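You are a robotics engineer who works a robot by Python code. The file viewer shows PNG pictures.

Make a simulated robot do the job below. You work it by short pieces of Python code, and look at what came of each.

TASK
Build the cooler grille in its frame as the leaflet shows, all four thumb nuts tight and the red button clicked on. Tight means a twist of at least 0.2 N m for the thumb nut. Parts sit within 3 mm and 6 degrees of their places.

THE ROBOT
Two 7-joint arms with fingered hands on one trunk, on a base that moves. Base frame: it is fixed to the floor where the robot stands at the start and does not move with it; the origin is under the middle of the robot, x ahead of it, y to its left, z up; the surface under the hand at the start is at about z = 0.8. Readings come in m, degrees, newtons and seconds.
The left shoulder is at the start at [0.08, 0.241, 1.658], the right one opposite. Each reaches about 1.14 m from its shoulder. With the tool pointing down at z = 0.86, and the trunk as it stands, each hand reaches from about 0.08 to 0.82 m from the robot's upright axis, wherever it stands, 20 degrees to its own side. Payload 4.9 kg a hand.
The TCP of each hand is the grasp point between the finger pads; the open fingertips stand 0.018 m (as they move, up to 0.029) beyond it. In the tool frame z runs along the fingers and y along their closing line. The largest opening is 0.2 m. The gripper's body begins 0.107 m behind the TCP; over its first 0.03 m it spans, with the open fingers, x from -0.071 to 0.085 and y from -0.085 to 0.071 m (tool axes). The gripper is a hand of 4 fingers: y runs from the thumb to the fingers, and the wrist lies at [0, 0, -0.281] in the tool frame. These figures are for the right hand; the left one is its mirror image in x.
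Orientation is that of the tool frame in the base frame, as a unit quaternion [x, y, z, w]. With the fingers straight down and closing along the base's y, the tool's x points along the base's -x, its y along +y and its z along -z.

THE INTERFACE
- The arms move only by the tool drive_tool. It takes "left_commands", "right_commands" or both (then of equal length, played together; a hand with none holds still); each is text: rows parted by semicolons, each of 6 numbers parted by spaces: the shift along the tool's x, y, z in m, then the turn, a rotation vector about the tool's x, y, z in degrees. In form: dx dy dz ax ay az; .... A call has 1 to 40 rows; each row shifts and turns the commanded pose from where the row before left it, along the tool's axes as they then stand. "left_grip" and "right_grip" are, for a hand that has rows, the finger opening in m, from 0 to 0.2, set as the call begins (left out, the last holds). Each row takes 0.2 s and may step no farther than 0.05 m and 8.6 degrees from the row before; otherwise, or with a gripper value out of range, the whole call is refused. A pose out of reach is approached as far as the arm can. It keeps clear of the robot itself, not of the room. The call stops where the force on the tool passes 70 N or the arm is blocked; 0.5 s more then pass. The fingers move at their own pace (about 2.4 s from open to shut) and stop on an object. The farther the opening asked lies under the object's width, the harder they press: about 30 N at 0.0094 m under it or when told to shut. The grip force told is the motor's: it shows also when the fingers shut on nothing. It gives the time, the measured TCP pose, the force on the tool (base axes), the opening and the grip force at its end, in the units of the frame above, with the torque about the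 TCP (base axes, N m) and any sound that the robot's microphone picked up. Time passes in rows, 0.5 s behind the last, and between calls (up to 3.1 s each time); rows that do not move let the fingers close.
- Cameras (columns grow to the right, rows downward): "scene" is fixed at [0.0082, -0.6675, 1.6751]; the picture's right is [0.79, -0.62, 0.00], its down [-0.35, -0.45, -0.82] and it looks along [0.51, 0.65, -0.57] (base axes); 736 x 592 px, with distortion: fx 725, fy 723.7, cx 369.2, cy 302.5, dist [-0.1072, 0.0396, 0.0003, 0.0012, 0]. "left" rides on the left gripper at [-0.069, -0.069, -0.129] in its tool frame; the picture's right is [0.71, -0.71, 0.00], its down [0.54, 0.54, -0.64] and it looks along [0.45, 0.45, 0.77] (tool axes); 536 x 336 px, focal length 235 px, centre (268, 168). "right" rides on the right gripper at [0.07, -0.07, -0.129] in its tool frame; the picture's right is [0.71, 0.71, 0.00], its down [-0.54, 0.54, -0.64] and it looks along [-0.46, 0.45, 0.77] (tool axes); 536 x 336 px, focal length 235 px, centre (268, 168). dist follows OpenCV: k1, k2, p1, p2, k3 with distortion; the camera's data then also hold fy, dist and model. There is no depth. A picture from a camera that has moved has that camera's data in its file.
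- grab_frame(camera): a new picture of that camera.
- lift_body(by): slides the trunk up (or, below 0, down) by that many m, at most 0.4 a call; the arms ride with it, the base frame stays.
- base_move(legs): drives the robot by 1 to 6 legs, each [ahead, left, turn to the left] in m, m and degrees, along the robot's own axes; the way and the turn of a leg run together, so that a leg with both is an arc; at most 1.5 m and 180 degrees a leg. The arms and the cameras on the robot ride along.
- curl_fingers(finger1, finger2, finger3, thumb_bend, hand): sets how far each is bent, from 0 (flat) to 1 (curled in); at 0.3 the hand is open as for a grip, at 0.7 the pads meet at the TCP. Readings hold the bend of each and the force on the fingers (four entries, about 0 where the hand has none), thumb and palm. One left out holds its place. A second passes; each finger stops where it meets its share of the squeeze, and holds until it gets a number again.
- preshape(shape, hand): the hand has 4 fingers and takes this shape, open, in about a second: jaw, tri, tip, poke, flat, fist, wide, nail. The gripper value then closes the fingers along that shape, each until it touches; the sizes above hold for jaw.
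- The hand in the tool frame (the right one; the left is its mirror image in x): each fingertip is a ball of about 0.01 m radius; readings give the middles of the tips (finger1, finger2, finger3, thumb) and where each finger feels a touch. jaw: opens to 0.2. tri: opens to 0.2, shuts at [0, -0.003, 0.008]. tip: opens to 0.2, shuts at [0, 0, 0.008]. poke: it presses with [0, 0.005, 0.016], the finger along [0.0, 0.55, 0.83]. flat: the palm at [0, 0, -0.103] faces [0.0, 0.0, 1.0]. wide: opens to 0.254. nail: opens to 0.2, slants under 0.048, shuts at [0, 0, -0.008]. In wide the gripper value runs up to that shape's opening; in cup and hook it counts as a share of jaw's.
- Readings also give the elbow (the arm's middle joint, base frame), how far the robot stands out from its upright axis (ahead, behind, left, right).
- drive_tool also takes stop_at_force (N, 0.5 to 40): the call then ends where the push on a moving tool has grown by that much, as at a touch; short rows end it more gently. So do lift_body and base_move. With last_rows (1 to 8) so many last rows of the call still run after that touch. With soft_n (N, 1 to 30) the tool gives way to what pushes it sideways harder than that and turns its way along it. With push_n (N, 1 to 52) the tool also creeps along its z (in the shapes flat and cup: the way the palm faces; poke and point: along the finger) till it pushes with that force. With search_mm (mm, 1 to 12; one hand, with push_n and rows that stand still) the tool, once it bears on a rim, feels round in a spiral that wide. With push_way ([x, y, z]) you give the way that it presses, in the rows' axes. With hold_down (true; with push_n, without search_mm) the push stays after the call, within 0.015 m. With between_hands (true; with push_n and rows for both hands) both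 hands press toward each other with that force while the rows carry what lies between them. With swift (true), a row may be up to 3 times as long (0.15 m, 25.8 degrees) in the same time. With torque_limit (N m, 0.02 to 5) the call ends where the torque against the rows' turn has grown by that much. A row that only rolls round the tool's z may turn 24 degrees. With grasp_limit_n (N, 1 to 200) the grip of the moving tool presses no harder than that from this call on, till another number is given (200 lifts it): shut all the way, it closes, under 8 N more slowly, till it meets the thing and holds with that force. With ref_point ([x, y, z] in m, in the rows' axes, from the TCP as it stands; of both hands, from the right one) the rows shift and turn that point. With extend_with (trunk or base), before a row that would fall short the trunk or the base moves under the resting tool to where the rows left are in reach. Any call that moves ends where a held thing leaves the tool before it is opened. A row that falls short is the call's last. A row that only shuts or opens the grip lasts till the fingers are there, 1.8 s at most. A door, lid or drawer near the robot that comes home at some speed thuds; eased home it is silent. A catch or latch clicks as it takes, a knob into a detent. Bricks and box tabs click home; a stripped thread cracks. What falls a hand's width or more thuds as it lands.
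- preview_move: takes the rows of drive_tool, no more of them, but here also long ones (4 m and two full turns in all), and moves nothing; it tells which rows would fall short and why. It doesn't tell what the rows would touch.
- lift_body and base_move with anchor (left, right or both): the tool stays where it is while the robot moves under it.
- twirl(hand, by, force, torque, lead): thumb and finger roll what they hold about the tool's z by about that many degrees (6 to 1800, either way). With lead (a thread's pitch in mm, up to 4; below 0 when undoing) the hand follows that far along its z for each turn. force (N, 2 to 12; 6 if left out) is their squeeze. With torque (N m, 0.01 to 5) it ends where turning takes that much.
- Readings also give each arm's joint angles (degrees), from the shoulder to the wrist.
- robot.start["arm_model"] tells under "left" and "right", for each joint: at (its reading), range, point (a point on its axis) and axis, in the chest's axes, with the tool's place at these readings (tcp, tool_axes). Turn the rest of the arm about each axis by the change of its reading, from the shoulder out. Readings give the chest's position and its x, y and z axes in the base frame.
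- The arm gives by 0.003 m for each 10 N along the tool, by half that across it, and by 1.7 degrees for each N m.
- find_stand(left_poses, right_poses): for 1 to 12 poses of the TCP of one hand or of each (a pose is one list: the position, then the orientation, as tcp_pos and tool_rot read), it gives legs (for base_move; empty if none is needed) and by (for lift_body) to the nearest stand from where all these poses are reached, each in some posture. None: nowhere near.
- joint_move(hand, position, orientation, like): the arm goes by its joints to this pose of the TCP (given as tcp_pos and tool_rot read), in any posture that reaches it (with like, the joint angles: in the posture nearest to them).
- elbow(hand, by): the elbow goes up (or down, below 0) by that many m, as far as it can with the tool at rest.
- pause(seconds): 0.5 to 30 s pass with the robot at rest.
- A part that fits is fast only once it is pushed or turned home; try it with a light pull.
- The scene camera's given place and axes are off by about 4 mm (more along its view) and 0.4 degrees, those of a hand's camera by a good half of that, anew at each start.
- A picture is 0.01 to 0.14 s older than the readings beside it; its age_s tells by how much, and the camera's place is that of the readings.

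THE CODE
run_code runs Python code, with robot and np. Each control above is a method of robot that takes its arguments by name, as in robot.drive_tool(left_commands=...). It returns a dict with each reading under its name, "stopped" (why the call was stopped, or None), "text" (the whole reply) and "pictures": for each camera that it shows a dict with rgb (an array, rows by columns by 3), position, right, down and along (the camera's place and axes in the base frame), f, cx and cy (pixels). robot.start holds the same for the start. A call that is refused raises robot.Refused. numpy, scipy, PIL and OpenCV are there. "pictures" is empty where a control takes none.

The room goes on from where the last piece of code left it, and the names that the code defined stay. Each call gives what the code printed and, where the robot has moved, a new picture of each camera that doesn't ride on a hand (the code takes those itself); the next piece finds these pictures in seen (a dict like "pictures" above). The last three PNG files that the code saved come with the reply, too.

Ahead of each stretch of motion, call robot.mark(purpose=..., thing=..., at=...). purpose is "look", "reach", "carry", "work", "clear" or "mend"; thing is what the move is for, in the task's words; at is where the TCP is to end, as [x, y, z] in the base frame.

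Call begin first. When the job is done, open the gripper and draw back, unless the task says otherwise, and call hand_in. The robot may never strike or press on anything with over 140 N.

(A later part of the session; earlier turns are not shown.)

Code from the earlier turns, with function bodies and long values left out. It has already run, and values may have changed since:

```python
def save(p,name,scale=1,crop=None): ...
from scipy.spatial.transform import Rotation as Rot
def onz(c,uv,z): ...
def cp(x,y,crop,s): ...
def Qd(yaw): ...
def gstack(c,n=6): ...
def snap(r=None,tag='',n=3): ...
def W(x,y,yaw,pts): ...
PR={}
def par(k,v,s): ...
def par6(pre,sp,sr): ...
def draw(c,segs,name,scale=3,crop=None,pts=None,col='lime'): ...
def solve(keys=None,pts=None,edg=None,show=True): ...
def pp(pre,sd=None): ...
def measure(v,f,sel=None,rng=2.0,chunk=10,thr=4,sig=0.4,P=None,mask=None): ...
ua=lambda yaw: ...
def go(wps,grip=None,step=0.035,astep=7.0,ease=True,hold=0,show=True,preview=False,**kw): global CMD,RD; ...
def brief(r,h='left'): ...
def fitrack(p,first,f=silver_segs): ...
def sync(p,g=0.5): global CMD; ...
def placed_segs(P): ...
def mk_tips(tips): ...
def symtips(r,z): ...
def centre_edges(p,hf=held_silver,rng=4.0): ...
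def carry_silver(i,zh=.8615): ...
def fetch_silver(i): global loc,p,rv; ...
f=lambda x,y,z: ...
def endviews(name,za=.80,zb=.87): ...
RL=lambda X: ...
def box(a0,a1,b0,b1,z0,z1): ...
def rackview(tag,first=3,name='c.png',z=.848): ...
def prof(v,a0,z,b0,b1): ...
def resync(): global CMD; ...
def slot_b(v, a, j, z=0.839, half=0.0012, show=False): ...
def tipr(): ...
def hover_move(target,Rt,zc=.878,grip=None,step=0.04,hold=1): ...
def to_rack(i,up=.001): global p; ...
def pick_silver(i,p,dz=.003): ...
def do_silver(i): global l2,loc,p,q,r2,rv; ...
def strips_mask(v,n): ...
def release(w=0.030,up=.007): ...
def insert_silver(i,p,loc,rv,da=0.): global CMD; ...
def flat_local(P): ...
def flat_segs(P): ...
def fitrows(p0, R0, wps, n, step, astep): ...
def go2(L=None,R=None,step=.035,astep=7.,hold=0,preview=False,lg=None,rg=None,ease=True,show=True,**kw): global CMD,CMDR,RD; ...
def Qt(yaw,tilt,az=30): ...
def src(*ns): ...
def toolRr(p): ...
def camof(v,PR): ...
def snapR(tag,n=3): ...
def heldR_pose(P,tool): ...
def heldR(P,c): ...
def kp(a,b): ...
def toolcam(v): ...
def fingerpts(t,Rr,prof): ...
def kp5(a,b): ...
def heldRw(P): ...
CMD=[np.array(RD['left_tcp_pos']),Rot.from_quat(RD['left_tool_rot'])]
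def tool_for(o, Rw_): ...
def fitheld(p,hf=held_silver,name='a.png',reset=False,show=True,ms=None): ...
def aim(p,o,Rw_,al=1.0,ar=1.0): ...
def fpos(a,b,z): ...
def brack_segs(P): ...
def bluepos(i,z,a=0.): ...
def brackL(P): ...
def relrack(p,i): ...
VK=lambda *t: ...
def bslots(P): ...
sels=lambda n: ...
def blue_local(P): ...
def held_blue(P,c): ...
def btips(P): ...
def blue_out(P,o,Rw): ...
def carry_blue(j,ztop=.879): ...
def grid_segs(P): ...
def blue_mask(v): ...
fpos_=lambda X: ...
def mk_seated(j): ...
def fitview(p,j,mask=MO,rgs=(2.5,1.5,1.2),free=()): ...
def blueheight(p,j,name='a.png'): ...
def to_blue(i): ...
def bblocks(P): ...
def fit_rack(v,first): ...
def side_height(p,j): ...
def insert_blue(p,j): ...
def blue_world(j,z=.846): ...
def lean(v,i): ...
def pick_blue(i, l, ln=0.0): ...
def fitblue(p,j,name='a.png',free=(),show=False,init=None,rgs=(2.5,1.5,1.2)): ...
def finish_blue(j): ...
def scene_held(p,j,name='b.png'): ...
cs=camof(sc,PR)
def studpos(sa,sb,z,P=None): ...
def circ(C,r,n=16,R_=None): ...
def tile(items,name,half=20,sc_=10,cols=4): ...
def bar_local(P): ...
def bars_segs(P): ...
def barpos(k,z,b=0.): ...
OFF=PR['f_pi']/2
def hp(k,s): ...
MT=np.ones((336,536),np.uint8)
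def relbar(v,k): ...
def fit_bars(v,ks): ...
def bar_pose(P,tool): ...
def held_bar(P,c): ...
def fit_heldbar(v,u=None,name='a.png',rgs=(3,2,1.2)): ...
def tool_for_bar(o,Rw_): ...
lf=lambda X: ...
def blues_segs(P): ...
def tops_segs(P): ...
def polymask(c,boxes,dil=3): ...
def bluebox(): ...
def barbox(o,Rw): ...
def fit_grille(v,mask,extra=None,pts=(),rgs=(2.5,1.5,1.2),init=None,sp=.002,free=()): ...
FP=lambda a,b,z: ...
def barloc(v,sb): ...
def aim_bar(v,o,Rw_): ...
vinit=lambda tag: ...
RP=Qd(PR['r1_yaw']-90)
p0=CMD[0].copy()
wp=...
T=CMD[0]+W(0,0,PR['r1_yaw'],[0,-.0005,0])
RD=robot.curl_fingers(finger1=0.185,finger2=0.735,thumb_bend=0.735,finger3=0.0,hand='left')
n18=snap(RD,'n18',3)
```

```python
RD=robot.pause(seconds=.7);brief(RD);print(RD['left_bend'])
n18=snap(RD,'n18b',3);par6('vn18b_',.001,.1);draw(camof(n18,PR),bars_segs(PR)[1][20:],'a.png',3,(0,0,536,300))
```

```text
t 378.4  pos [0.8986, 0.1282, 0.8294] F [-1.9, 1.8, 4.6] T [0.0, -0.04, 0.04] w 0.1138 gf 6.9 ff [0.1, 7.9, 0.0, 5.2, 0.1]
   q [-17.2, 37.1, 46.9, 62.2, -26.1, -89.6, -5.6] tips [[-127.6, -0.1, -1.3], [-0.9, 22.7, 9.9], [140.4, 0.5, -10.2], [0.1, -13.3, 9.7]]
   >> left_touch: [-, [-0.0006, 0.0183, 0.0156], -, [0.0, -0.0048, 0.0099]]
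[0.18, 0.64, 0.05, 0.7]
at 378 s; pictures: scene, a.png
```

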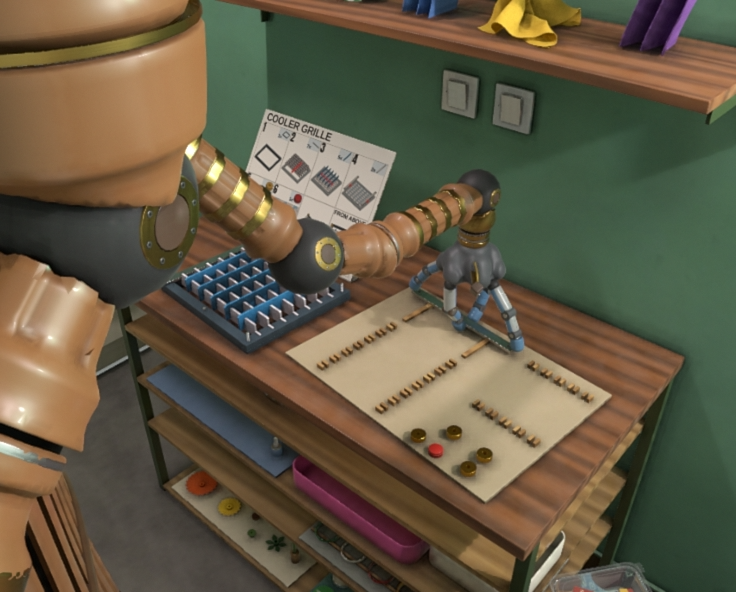

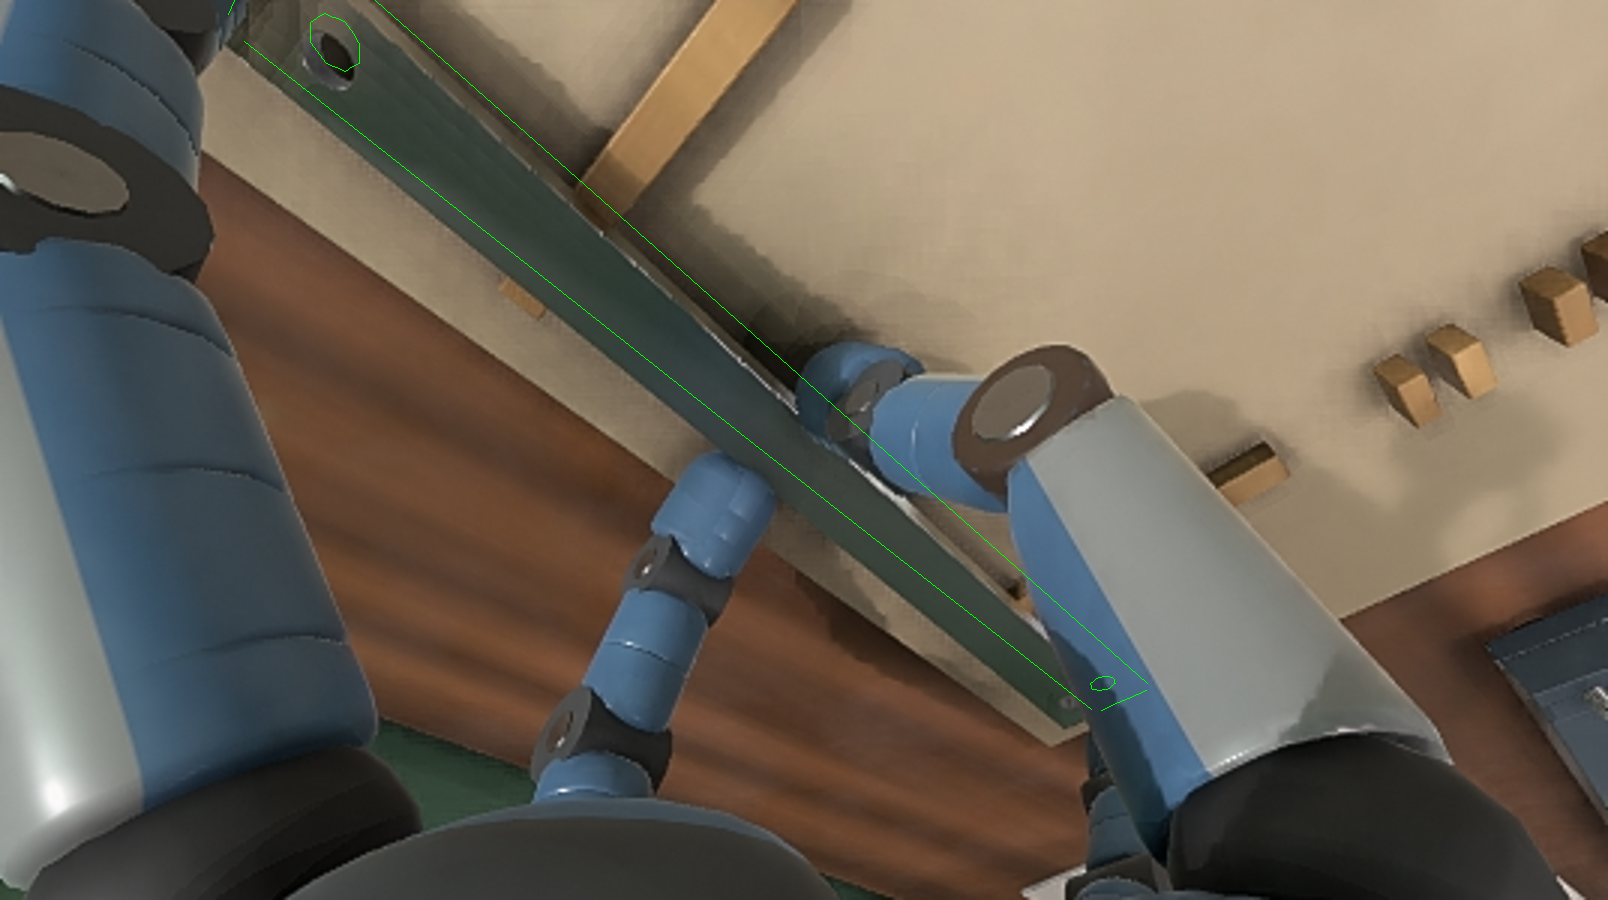

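```python
robot.mark(purpose='carry',thing='clamp bar 2',at=[float(x) for x in fpos(-OFF,-PR['t_b'],.84)])
go([(CMD[0]+[0,0,.004],CMD[1]),(CMD[0]+[0,0,.02],CMD[1])],step=.0025,ease=False,hold=2);print(RD['left_bend'],RD.get('left_mean force'))
n19=snap(RD,'n19',3);par6('vn19_',.001,.1);save(n19,'a.png',3,(0,0,536,300))
```

```text
t 380.7  pos [0.8997, 0.1288, 0.8484] F [0.6, 0.0, -1.2] T [-0.03, 0.01, -0.01] w 0.1135 gf 3.4 ff [0.1, 3.4, 0.0, 3.3, 0.0]
   q [-17.8, 37.2, 46.6, 64.8, -26.0, -92.2, -6.0] tips [[-127.6, -0.1, -1.3], [-0.1, 29.5, 12.8], [140.4, 0.5, -10.2], [-0.3, -7.8, 8.0]]
   >> left_touch: [-, [0.0001, 0.0212, 0.0132], -, [0.0002, -0.0003, 0.0094]]
   err mm [3.  0.7 1.2] deg [-0.01  0.16  0.26]
[0.18, 0.61, 0.05, 0.7] [-0.31, -0.23, -0.56]
at 381 s; pictures: scene, a.png
```

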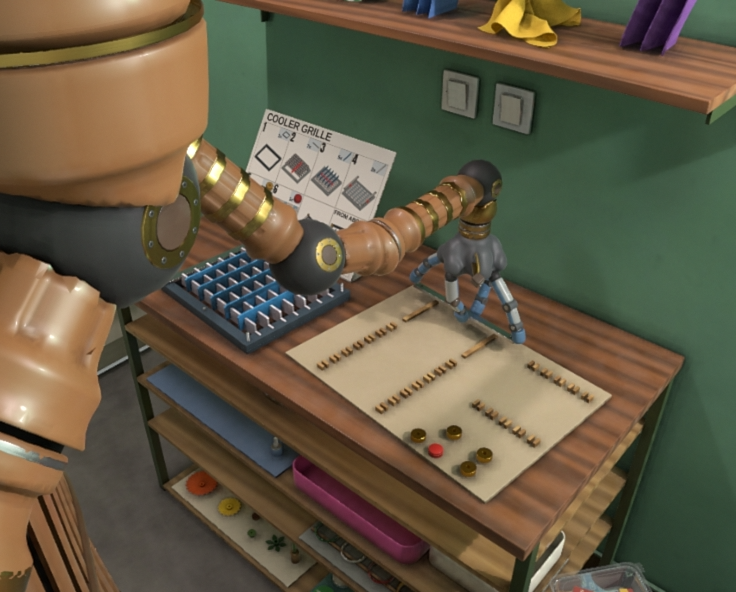

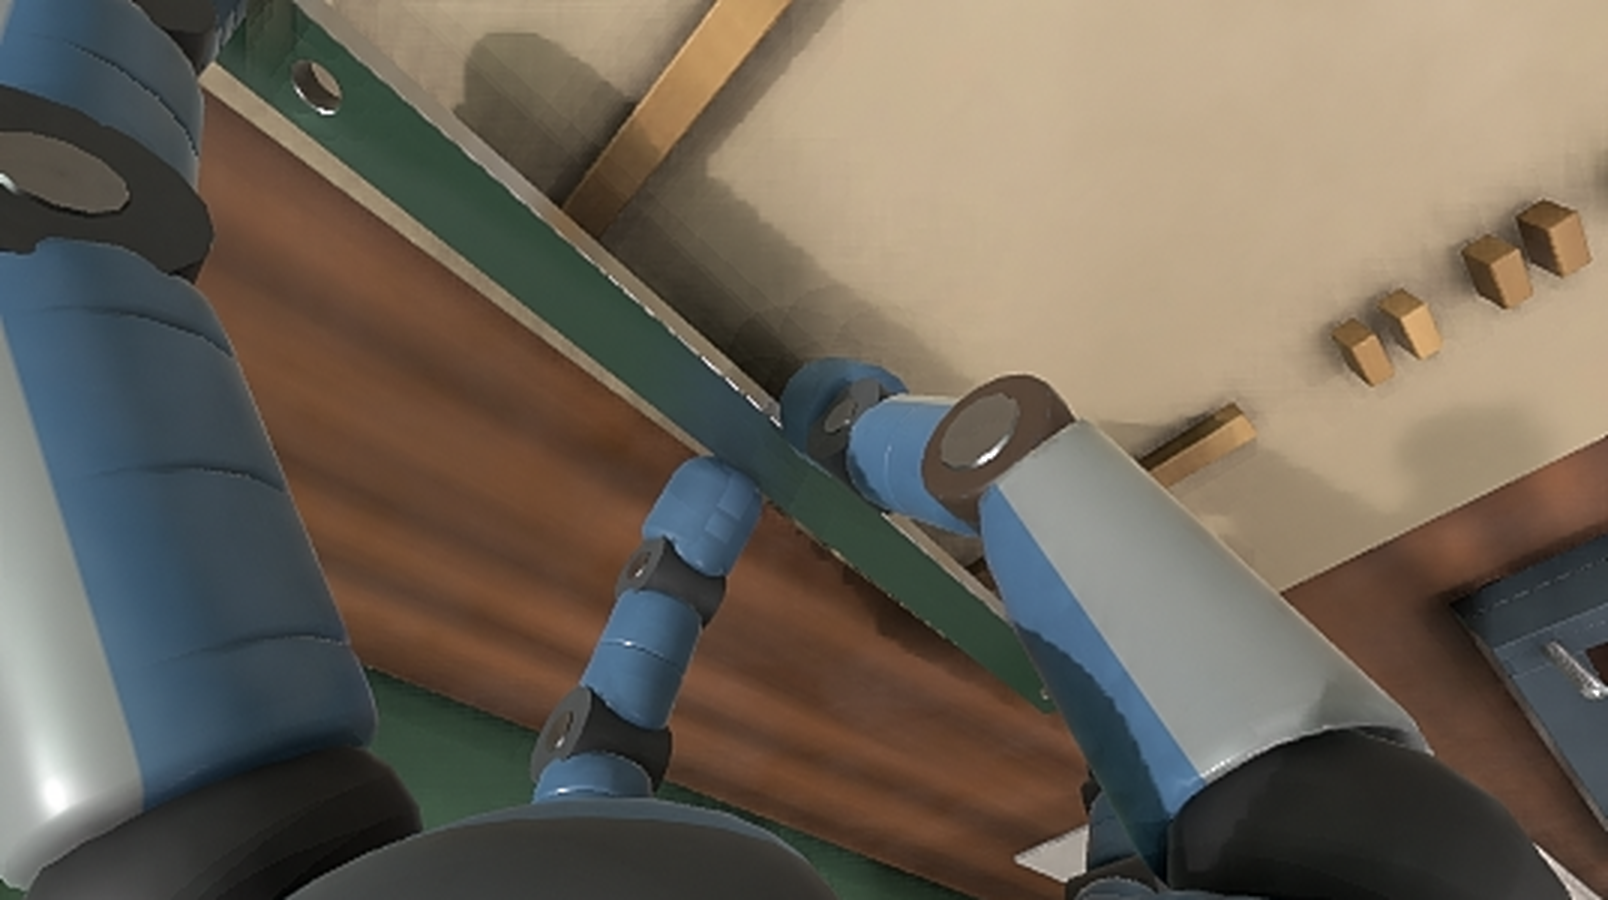

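```python
robot.mark(purpose='mend',thing='clamp bar 2',at=[float(CMD[0][0]-.022),float(CMD[0][1]),.829])
P1=CMD[0]+[-.022,-.0016,-.008]
go([(P1,CMD[1]),(P1-[0,0,.014],CMD[1])],step=.004,ease=False,stop_at_force=2.5)
n20=snap(RD,'n20',2);save(n20,'b.png',2)
```

```text
t 383.2 STOPPED pos [0.8761, 0.1259, 0.8344] F [-0.2, -0.6, 2.4] T [-0.02, 0.0, 0.01] w 0.1135 gf 4.1 ff [0.0, 4.0, 0.0, 4.6, 0.1]
   q [-20.3, 33.7, 47.3, 68.5, -24.0, -92.6, -5.5] tips [[-127.6, -0.1, -1.3], [0.4, 29.6, 14.2], [140.4, 0.5, -10.2], [0.2, -6.8, 8.5]]
   >> left_touch: [-, [0.0, 0.0214, 0.0137], -, [-0.0006, -0.0002, 0.0099]]
   >> stopped in row 10 (left hand): the force on the tool changed by as much as was asked; the commanded pose now lies on the row's line, as far along as the tool got
   err mm [ 1.4 -0.6  0. ] deg [-0.01  0.16  0.26]
at 383 s; pictures: scene, b.png
```

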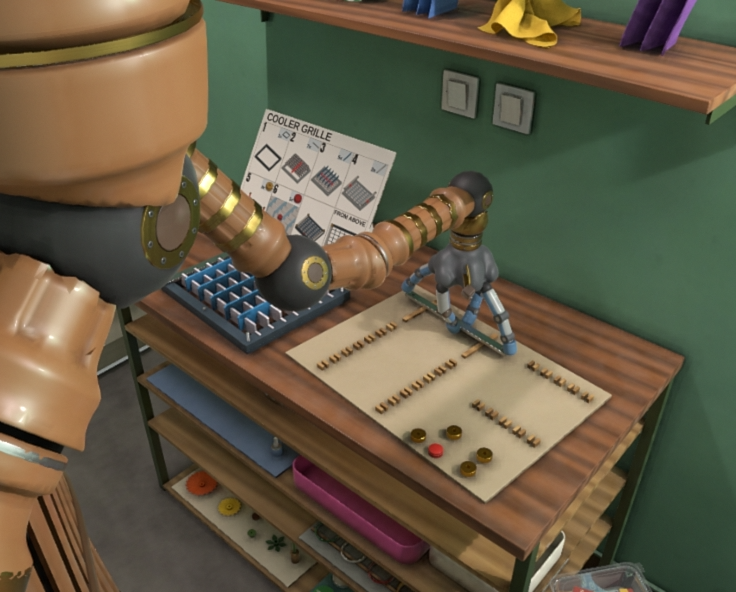

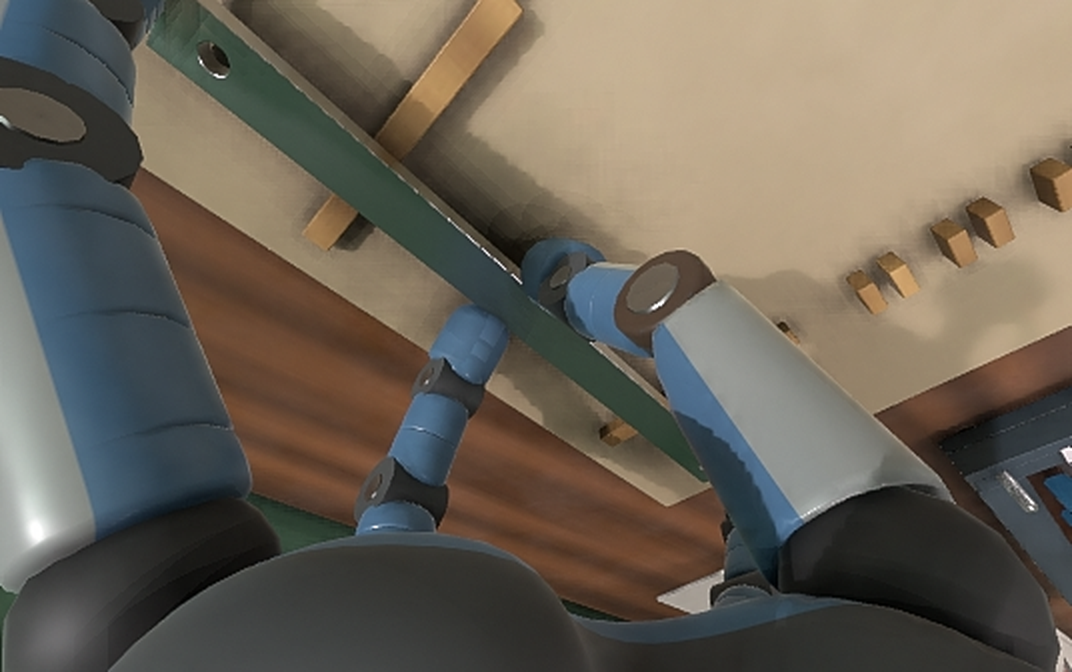

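```python
go([(CMD[0]+[0,0,.001],CMD[1]),(CMD[0]+.009*ua(4.2)+[0,0,.001],CMD[1])],step=.003,ease=False,grip=.042,hold=2);print(RD['left_shape'],RD['left_bend'])
n21=snap(RD,'n21',3);save(n21,'b.png',3,(0,0,536,300))
```

```text
t 384.9  pos [0.8852, 0.1266, 0.8341] F [-0.2, 0.4, 0.4] T [0.01, -0.06, 0.0] w 0.0422 gf 0.1 ff [0.1, 0.0, 0.0, 0.0, 0.0]
   q [-19.0, 35.1, 46.7, 66.3, -24.8, -91.9, -5.5] tips [[-147.0, 0.2, -13.7], [0.4, 31.6, 7.7], [147.1, 0.2, -14.2], [0.2, -30.9, 8.3]]
   err mm [ 1.5 -0.5 -1.3] deg [-0.01  0.16  0.26]
tip [0.0, 0.61, 0.0, 0.61]
at 385 s; pictures: scene, b.png
```

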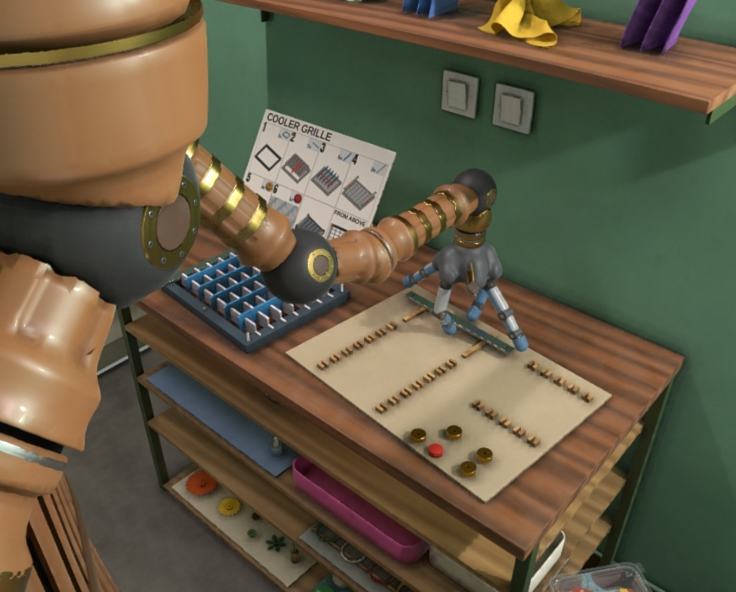

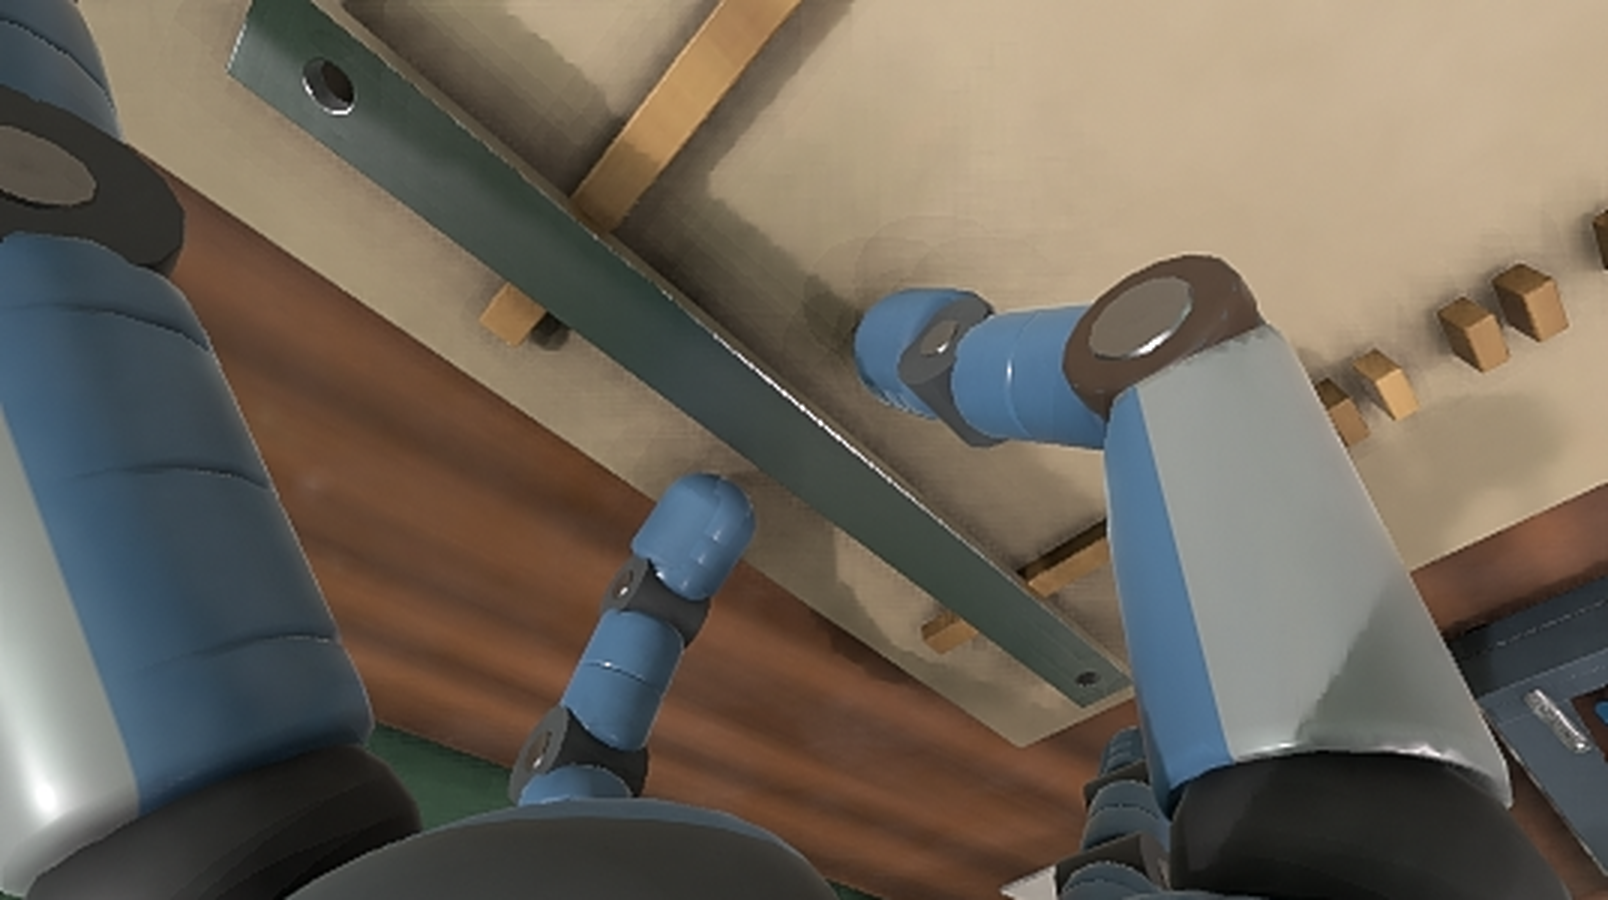

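```python
par6('vn21_',.0003,.05)
for k,s in(('r1_x',.01),('r1_y',.005),('r1_yaw',3)): par(k,PR[k],s)
pts=[(n21,hp(1,s),np.array(cp(*u,(0,0),3)),.5) for s,u in((-1,(329,86)),(1,(1087,680)))]
K1=['r1_x','r1_y','r1_yaw'];solve(K1,pts,[])
E=[measure(n21,bars_segs,lambda n:n in('s+1','e+1','h-1'),rng=1.5,thr=6,mask=MT)];solve(K1+VK('n21'),pts,E);l,e=relbar(n21,1)
T=CMD[0]+W(0,0,PR['r1_yaw'],-l*[1,1,0]);R1=Rot.from_euler('z',-e[2],degrees=True)*CMD[1]
go([(np.r_[T[:2],CMD[0][2]-.002],R1),(np.r_[T[:2],.825],R1)],step=.0025,ease=False,stop_at_force=2.5)
go([(CMD[0]+[0,0,-.001],CMD[1])],step=.0005,ease=False,hold=4,grip=0.,grasp_limit_n=7.5);print(RD['left_bend'])
n22=snap(RD,'n22',3);par6('vn22_',.001,.1);draw(camof(n22,PR),bars_segs(PR)[1][20:],'a.png',3,(0,0,536,300))
```

```text
pt rms 0.84
pt rms 0.58
 edge n21 bars_segs 35 med|r| px 0.03
tool rel. bar mm [-6.51  0.85 15.07] deg [ 0.04  0.14 -0.85]
t 386.9 STOPPED pos [0.8918, 0.1262, 0.8278] F [-0.7, -0.9, 0.3] T [-0.01, -0.03, 0.01] w 0.043 gf 0.0 ff [0.0, 0.0, 0.1, 0.0, 0.0]
   q [-17.8, 36.0, 46.4, 63.6, -25.3, -90.3, -4.8] tips [[-145.8, -0.1, -12.4], [0.4, 31.6, 7.7], [145.1, -0.4, -12.5], [0.2, -30.9, 8.3]]
   >> stopped in row 7 (left hand): the force on the tool changed by as much as was asked; the commanded pose now lies on the row's line, as far along as the tool got
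   err mm [ 1.5 -0.7  0. ] deg [ 0.24  0.09 -0.27]
t 389.8  pos [0.8911, 0.1273, 0.8271] F [-0.1, 0.9, 2.7] T [0.3, 0.03, 0.0] w 0.0179 gf 7.3 ff [1.7, 5.5, 3.6, 5.9, 0.0]
   q [-17.9, 36.0, 46.2, 63.5, -25.5, -90.3, -4.6] tips [[-130.0, 0.0, 0.6], [0.1, 17.9, 8.3], [128.7, -0.3, 1.0], [-0.6, -18.9, 7.4]]
   >> left_touch: [[-0.1245, 0.0005, 0.0046], [0.0001, 0.0095, 0.0077], [0.1297, -0.0001, 0.0083], [0.0, -0.0109, 0.008]]
   err mm [0.8 0.4 0.3] deg [ 0.47  0.35 -0.27]
[0.16, 0.67, 0.17, 0.66]
at 390 s; pictures: scene, a.png
```

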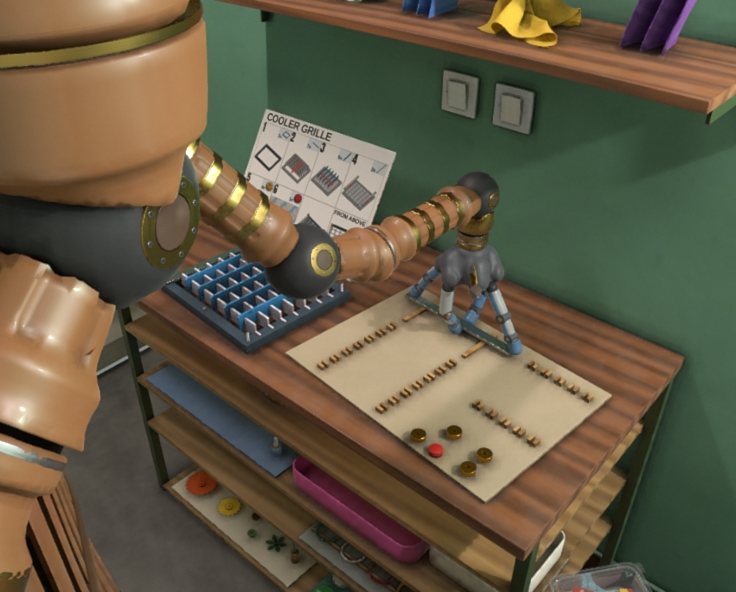

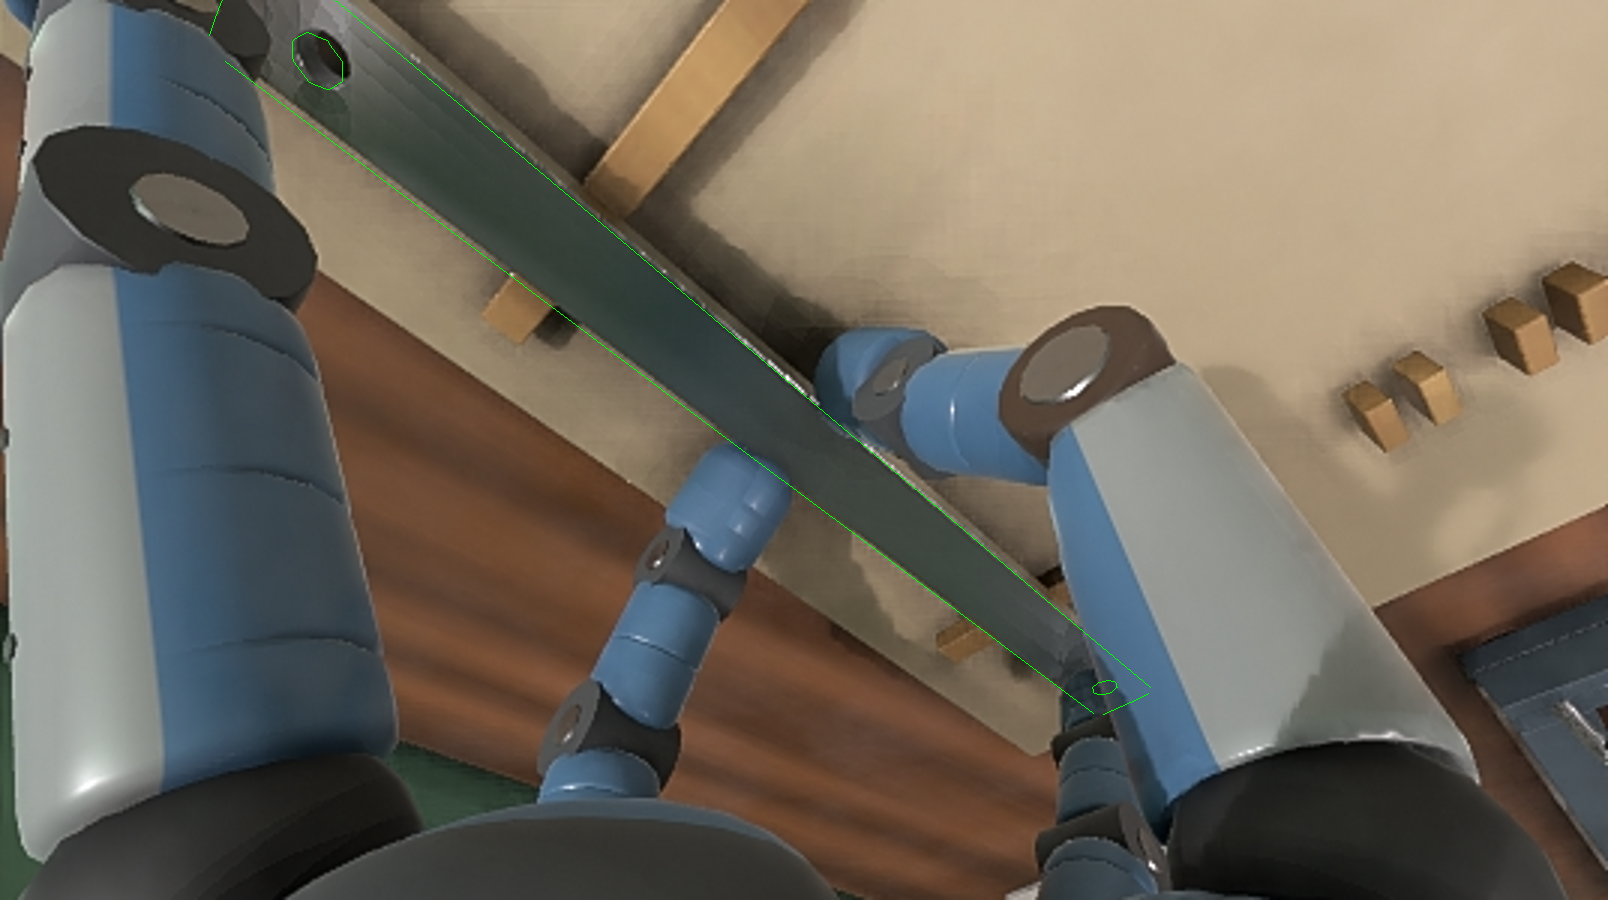

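```python
RD=robot.curl_fingers(finger1=0.19,finger3=0.0,hand='left');brief(RD);print(RD['left_bend'])
robot.mark(purpose='carry',thing='clamp bar 2',at=[float(x) for x in fpos(-OFF,-PR['t_b'],.84)])
ff=RD['left_finger forces']
if min(ff[1],ff[4])>4:
    go([(CMD[0]+[0,0,.004],CMD[1]),(CMD[0]+[0,0,.02],CMD[1])],step=.003,ease=False,hold=1);print(RD['left_bend'])
n23=snap(RD,'n23',3);par6('vn23_',.001,.1);save(n23,'a.png',3,(0,0,536,300))
```

```text
t 390.7  pos [0.891, 0.1272, 0.8266] F [-0.2, 0.5, 3.0] T [0.02, 0.0, 0.03] w 0.1192 gf 6.3 ff [0.0, 6.7, 0.1, 6.3, 0.0]
   q [-17.8, 36.0, 46.4, 63.6, -25.2, -90.3, -4.8] tips [[-133.2, -0.3, -2.3], [-0.1, 17.8, 8.6], [137.0, 0.6, -5.6], [-0.2, -17.0, 7.9]]
   >> left_touch: [-, [-0.0011, 0.0112, 0.0099], -, [0.0001, -0.0119, 0.0089]]
[0.14, 0.67, 0.11, 0.66]
t 392.6 STOPPED pos [0.8919, 0.1258, 0.8421] F [-0.5, 0.2, 0.1] T [0.01, -0.02, 0.0] w 0.1213 gf 0.0 ff [0.0, 0.0, 0.1, 0.0, 0.0]
   q [-18.2, 36.1, 46.0, 65.5, -25.2, -92.3, -5.0] tips [[-135.9, -0.6, -4.1], [0.0, 10.9, 4.1], [139.0, -0.7, -7.3], [-0.5, -11.9, 4.3]]
   >> stopped in row 8 (left hand): the held thing left the tool; the commanded pose is now the measured one
   err mm [0. 0. 0.] deg [0. 0. 0.]
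[0.11, 0.71, 0.04, 0.67]
at 393 s; pictures: scene, a.png
```

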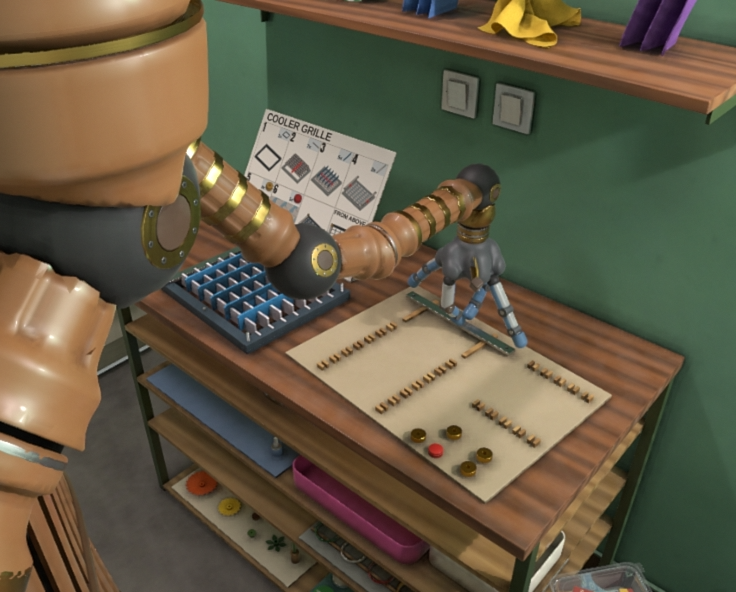

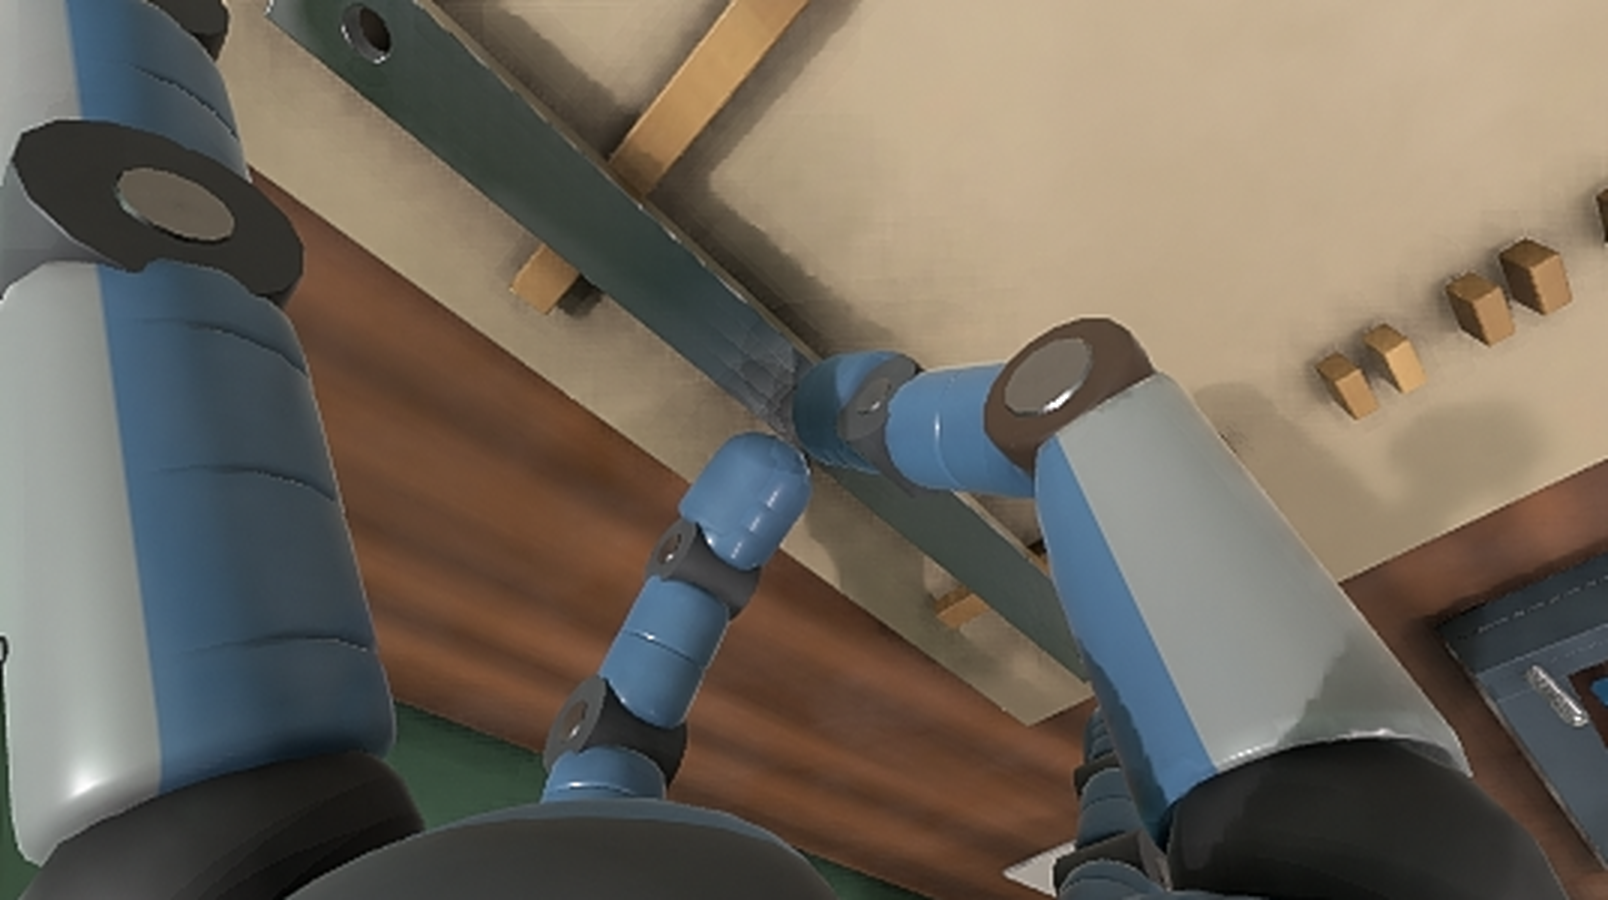

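```python
v=snap(RD,'p0');sc=gstack('scene',3)
from PIL import Image
Image.fromarray(np.asarray(v['rgb']).astype(np.uint8)).resize((1608,1008),Image.LANCZOS).save('a.png')
Image.fromarray(np.asarray(sc['rgb']).astype(np.uint8)).resize((1472,1184),Image.LANCZOS).save('b.png')
pp('r')
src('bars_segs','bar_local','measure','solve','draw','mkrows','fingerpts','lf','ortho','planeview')
```

```text
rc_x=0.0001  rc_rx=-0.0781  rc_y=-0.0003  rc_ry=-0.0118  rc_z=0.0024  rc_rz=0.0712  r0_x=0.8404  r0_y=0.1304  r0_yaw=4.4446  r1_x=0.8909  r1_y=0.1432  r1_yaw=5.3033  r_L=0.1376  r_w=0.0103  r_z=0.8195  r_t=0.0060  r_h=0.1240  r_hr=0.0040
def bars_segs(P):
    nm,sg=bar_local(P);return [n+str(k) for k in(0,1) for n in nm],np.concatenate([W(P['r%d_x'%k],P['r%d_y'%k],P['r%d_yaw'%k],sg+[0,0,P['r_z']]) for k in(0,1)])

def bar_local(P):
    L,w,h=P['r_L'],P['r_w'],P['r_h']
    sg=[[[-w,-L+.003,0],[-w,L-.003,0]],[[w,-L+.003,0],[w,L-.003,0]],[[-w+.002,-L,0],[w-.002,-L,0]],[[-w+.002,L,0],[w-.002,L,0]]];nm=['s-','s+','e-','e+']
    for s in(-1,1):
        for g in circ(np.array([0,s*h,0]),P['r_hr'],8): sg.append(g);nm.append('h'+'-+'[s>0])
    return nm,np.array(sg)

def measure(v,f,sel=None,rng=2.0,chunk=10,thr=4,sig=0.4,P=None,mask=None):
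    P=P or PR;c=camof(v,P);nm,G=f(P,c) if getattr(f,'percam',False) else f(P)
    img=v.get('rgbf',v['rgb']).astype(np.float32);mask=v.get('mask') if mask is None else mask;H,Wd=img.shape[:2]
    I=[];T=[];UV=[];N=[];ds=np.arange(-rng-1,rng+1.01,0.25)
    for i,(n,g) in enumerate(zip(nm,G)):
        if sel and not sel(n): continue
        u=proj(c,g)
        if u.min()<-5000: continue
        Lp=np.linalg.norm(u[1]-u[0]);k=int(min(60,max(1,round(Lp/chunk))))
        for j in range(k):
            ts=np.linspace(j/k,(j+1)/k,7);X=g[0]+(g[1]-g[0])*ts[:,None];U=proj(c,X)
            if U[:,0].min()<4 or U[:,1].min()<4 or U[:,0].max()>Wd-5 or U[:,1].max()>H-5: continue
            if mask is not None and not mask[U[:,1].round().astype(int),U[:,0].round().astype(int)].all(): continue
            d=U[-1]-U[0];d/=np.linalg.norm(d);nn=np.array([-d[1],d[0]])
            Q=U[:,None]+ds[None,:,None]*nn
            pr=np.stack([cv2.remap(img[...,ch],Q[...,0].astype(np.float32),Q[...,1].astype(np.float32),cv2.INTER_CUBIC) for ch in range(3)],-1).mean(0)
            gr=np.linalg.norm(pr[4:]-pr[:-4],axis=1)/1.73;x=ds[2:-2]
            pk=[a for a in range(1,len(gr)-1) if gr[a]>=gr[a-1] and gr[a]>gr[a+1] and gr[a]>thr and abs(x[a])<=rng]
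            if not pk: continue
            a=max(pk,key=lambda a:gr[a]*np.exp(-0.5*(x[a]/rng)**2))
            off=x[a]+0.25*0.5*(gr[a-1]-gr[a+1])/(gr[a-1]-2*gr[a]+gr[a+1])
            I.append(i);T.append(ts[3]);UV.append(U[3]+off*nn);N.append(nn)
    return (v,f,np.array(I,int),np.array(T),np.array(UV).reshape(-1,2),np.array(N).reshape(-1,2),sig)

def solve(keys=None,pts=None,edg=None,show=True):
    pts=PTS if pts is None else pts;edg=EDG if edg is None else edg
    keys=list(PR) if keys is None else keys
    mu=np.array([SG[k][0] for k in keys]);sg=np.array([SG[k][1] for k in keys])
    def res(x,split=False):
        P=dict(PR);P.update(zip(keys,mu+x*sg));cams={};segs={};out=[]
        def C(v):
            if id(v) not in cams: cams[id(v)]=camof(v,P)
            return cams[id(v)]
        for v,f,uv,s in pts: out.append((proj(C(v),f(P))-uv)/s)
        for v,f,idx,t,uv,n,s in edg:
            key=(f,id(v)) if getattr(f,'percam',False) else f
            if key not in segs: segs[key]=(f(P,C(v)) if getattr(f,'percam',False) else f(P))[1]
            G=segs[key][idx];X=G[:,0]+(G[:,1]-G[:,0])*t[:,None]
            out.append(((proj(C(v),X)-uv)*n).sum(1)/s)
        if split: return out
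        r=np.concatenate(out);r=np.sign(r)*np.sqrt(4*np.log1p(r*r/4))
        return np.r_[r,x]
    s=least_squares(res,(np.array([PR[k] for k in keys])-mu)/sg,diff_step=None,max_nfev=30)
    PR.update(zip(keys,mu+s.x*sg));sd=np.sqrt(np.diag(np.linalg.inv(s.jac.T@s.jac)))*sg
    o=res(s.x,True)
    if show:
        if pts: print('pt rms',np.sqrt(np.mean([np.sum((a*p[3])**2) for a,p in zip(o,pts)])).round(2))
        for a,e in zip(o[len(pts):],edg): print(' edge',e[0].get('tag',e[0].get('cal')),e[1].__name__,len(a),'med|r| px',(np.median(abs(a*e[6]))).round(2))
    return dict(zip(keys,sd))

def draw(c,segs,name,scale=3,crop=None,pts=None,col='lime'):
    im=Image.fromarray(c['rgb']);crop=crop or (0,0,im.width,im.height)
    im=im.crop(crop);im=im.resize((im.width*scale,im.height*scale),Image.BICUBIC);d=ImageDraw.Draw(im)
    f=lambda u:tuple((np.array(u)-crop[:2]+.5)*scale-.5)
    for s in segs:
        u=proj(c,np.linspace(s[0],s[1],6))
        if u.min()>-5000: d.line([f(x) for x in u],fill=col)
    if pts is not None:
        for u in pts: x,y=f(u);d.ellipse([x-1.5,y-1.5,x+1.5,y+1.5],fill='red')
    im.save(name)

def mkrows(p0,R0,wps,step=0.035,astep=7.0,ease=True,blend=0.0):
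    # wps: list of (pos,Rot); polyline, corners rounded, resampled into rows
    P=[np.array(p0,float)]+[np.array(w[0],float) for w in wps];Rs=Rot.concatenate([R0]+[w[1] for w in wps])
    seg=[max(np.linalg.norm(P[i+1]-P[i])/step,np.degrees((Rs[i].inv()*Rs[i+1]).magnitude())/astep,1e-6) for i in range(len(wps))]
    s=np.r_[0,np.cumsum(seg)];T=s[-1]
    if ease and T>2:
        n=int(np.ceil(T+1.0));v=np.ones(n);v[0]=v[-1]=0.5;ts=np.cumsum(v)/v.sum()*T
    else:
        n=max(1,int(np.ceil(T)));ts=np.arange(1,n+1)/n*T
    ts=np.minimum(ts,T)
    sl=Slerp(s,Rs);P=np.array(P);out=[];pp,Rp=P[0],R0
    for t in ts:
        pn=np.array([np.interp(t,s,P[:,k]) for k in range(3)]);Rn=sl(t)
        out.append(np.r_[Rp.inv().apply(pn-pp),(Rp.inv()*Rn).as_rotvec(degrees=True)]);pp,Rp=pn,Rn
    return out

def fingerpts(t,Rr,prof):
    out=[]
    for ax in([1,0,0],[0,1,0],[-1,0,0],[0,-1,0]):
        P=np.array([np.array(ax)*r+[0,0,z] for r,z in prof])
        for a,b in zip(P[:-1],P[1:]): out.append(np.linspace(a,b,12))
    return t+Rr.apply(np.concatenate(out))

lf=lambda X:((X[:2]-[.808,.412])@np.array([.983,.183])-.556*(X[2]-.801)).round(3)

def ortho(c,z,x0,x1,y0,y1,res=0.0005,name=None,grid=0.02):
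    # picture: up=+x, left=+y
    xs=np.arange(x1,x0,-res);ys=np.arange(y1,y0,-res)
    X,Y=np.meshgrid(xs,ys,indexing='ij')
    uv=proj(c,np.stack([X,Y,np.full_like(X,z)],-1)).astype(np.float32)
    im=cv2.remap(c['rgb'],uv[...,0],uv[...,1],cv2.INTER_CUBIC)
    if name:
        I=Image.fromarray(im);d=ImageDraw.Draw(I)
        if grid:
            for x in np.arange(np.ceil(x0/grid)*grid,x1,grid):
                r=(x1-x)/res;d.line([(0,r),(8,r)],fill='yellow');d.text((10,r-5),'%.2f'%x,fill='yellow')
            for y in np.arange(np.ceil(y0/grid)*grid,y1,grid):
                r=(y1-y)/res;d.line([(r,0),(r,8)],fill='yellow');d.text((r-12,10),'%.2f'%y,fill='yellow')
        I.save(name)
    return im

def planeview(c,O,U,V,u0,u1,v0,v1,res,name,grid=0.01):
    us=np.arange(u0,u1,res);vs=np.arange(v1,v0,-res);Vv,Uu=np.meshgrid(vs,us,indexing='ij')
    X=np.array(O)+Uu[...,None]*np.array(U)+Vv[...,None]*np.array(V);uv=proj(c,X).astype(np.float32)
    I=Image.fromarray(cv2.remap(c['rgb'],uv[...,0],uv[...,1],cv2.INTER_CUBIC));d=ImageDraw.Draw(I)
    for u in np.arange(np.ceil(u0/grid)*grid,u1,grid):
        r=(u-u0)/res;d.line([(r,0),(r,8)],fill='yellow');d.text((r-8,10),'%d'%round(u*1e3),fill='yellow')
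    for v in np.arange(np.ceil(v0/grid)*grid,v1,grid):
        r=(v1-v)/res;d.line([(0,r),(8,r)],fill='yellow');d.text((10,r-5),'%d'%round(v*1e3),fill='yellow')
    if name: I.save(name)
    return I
at 393 s; pictures: a.png, b.png
```

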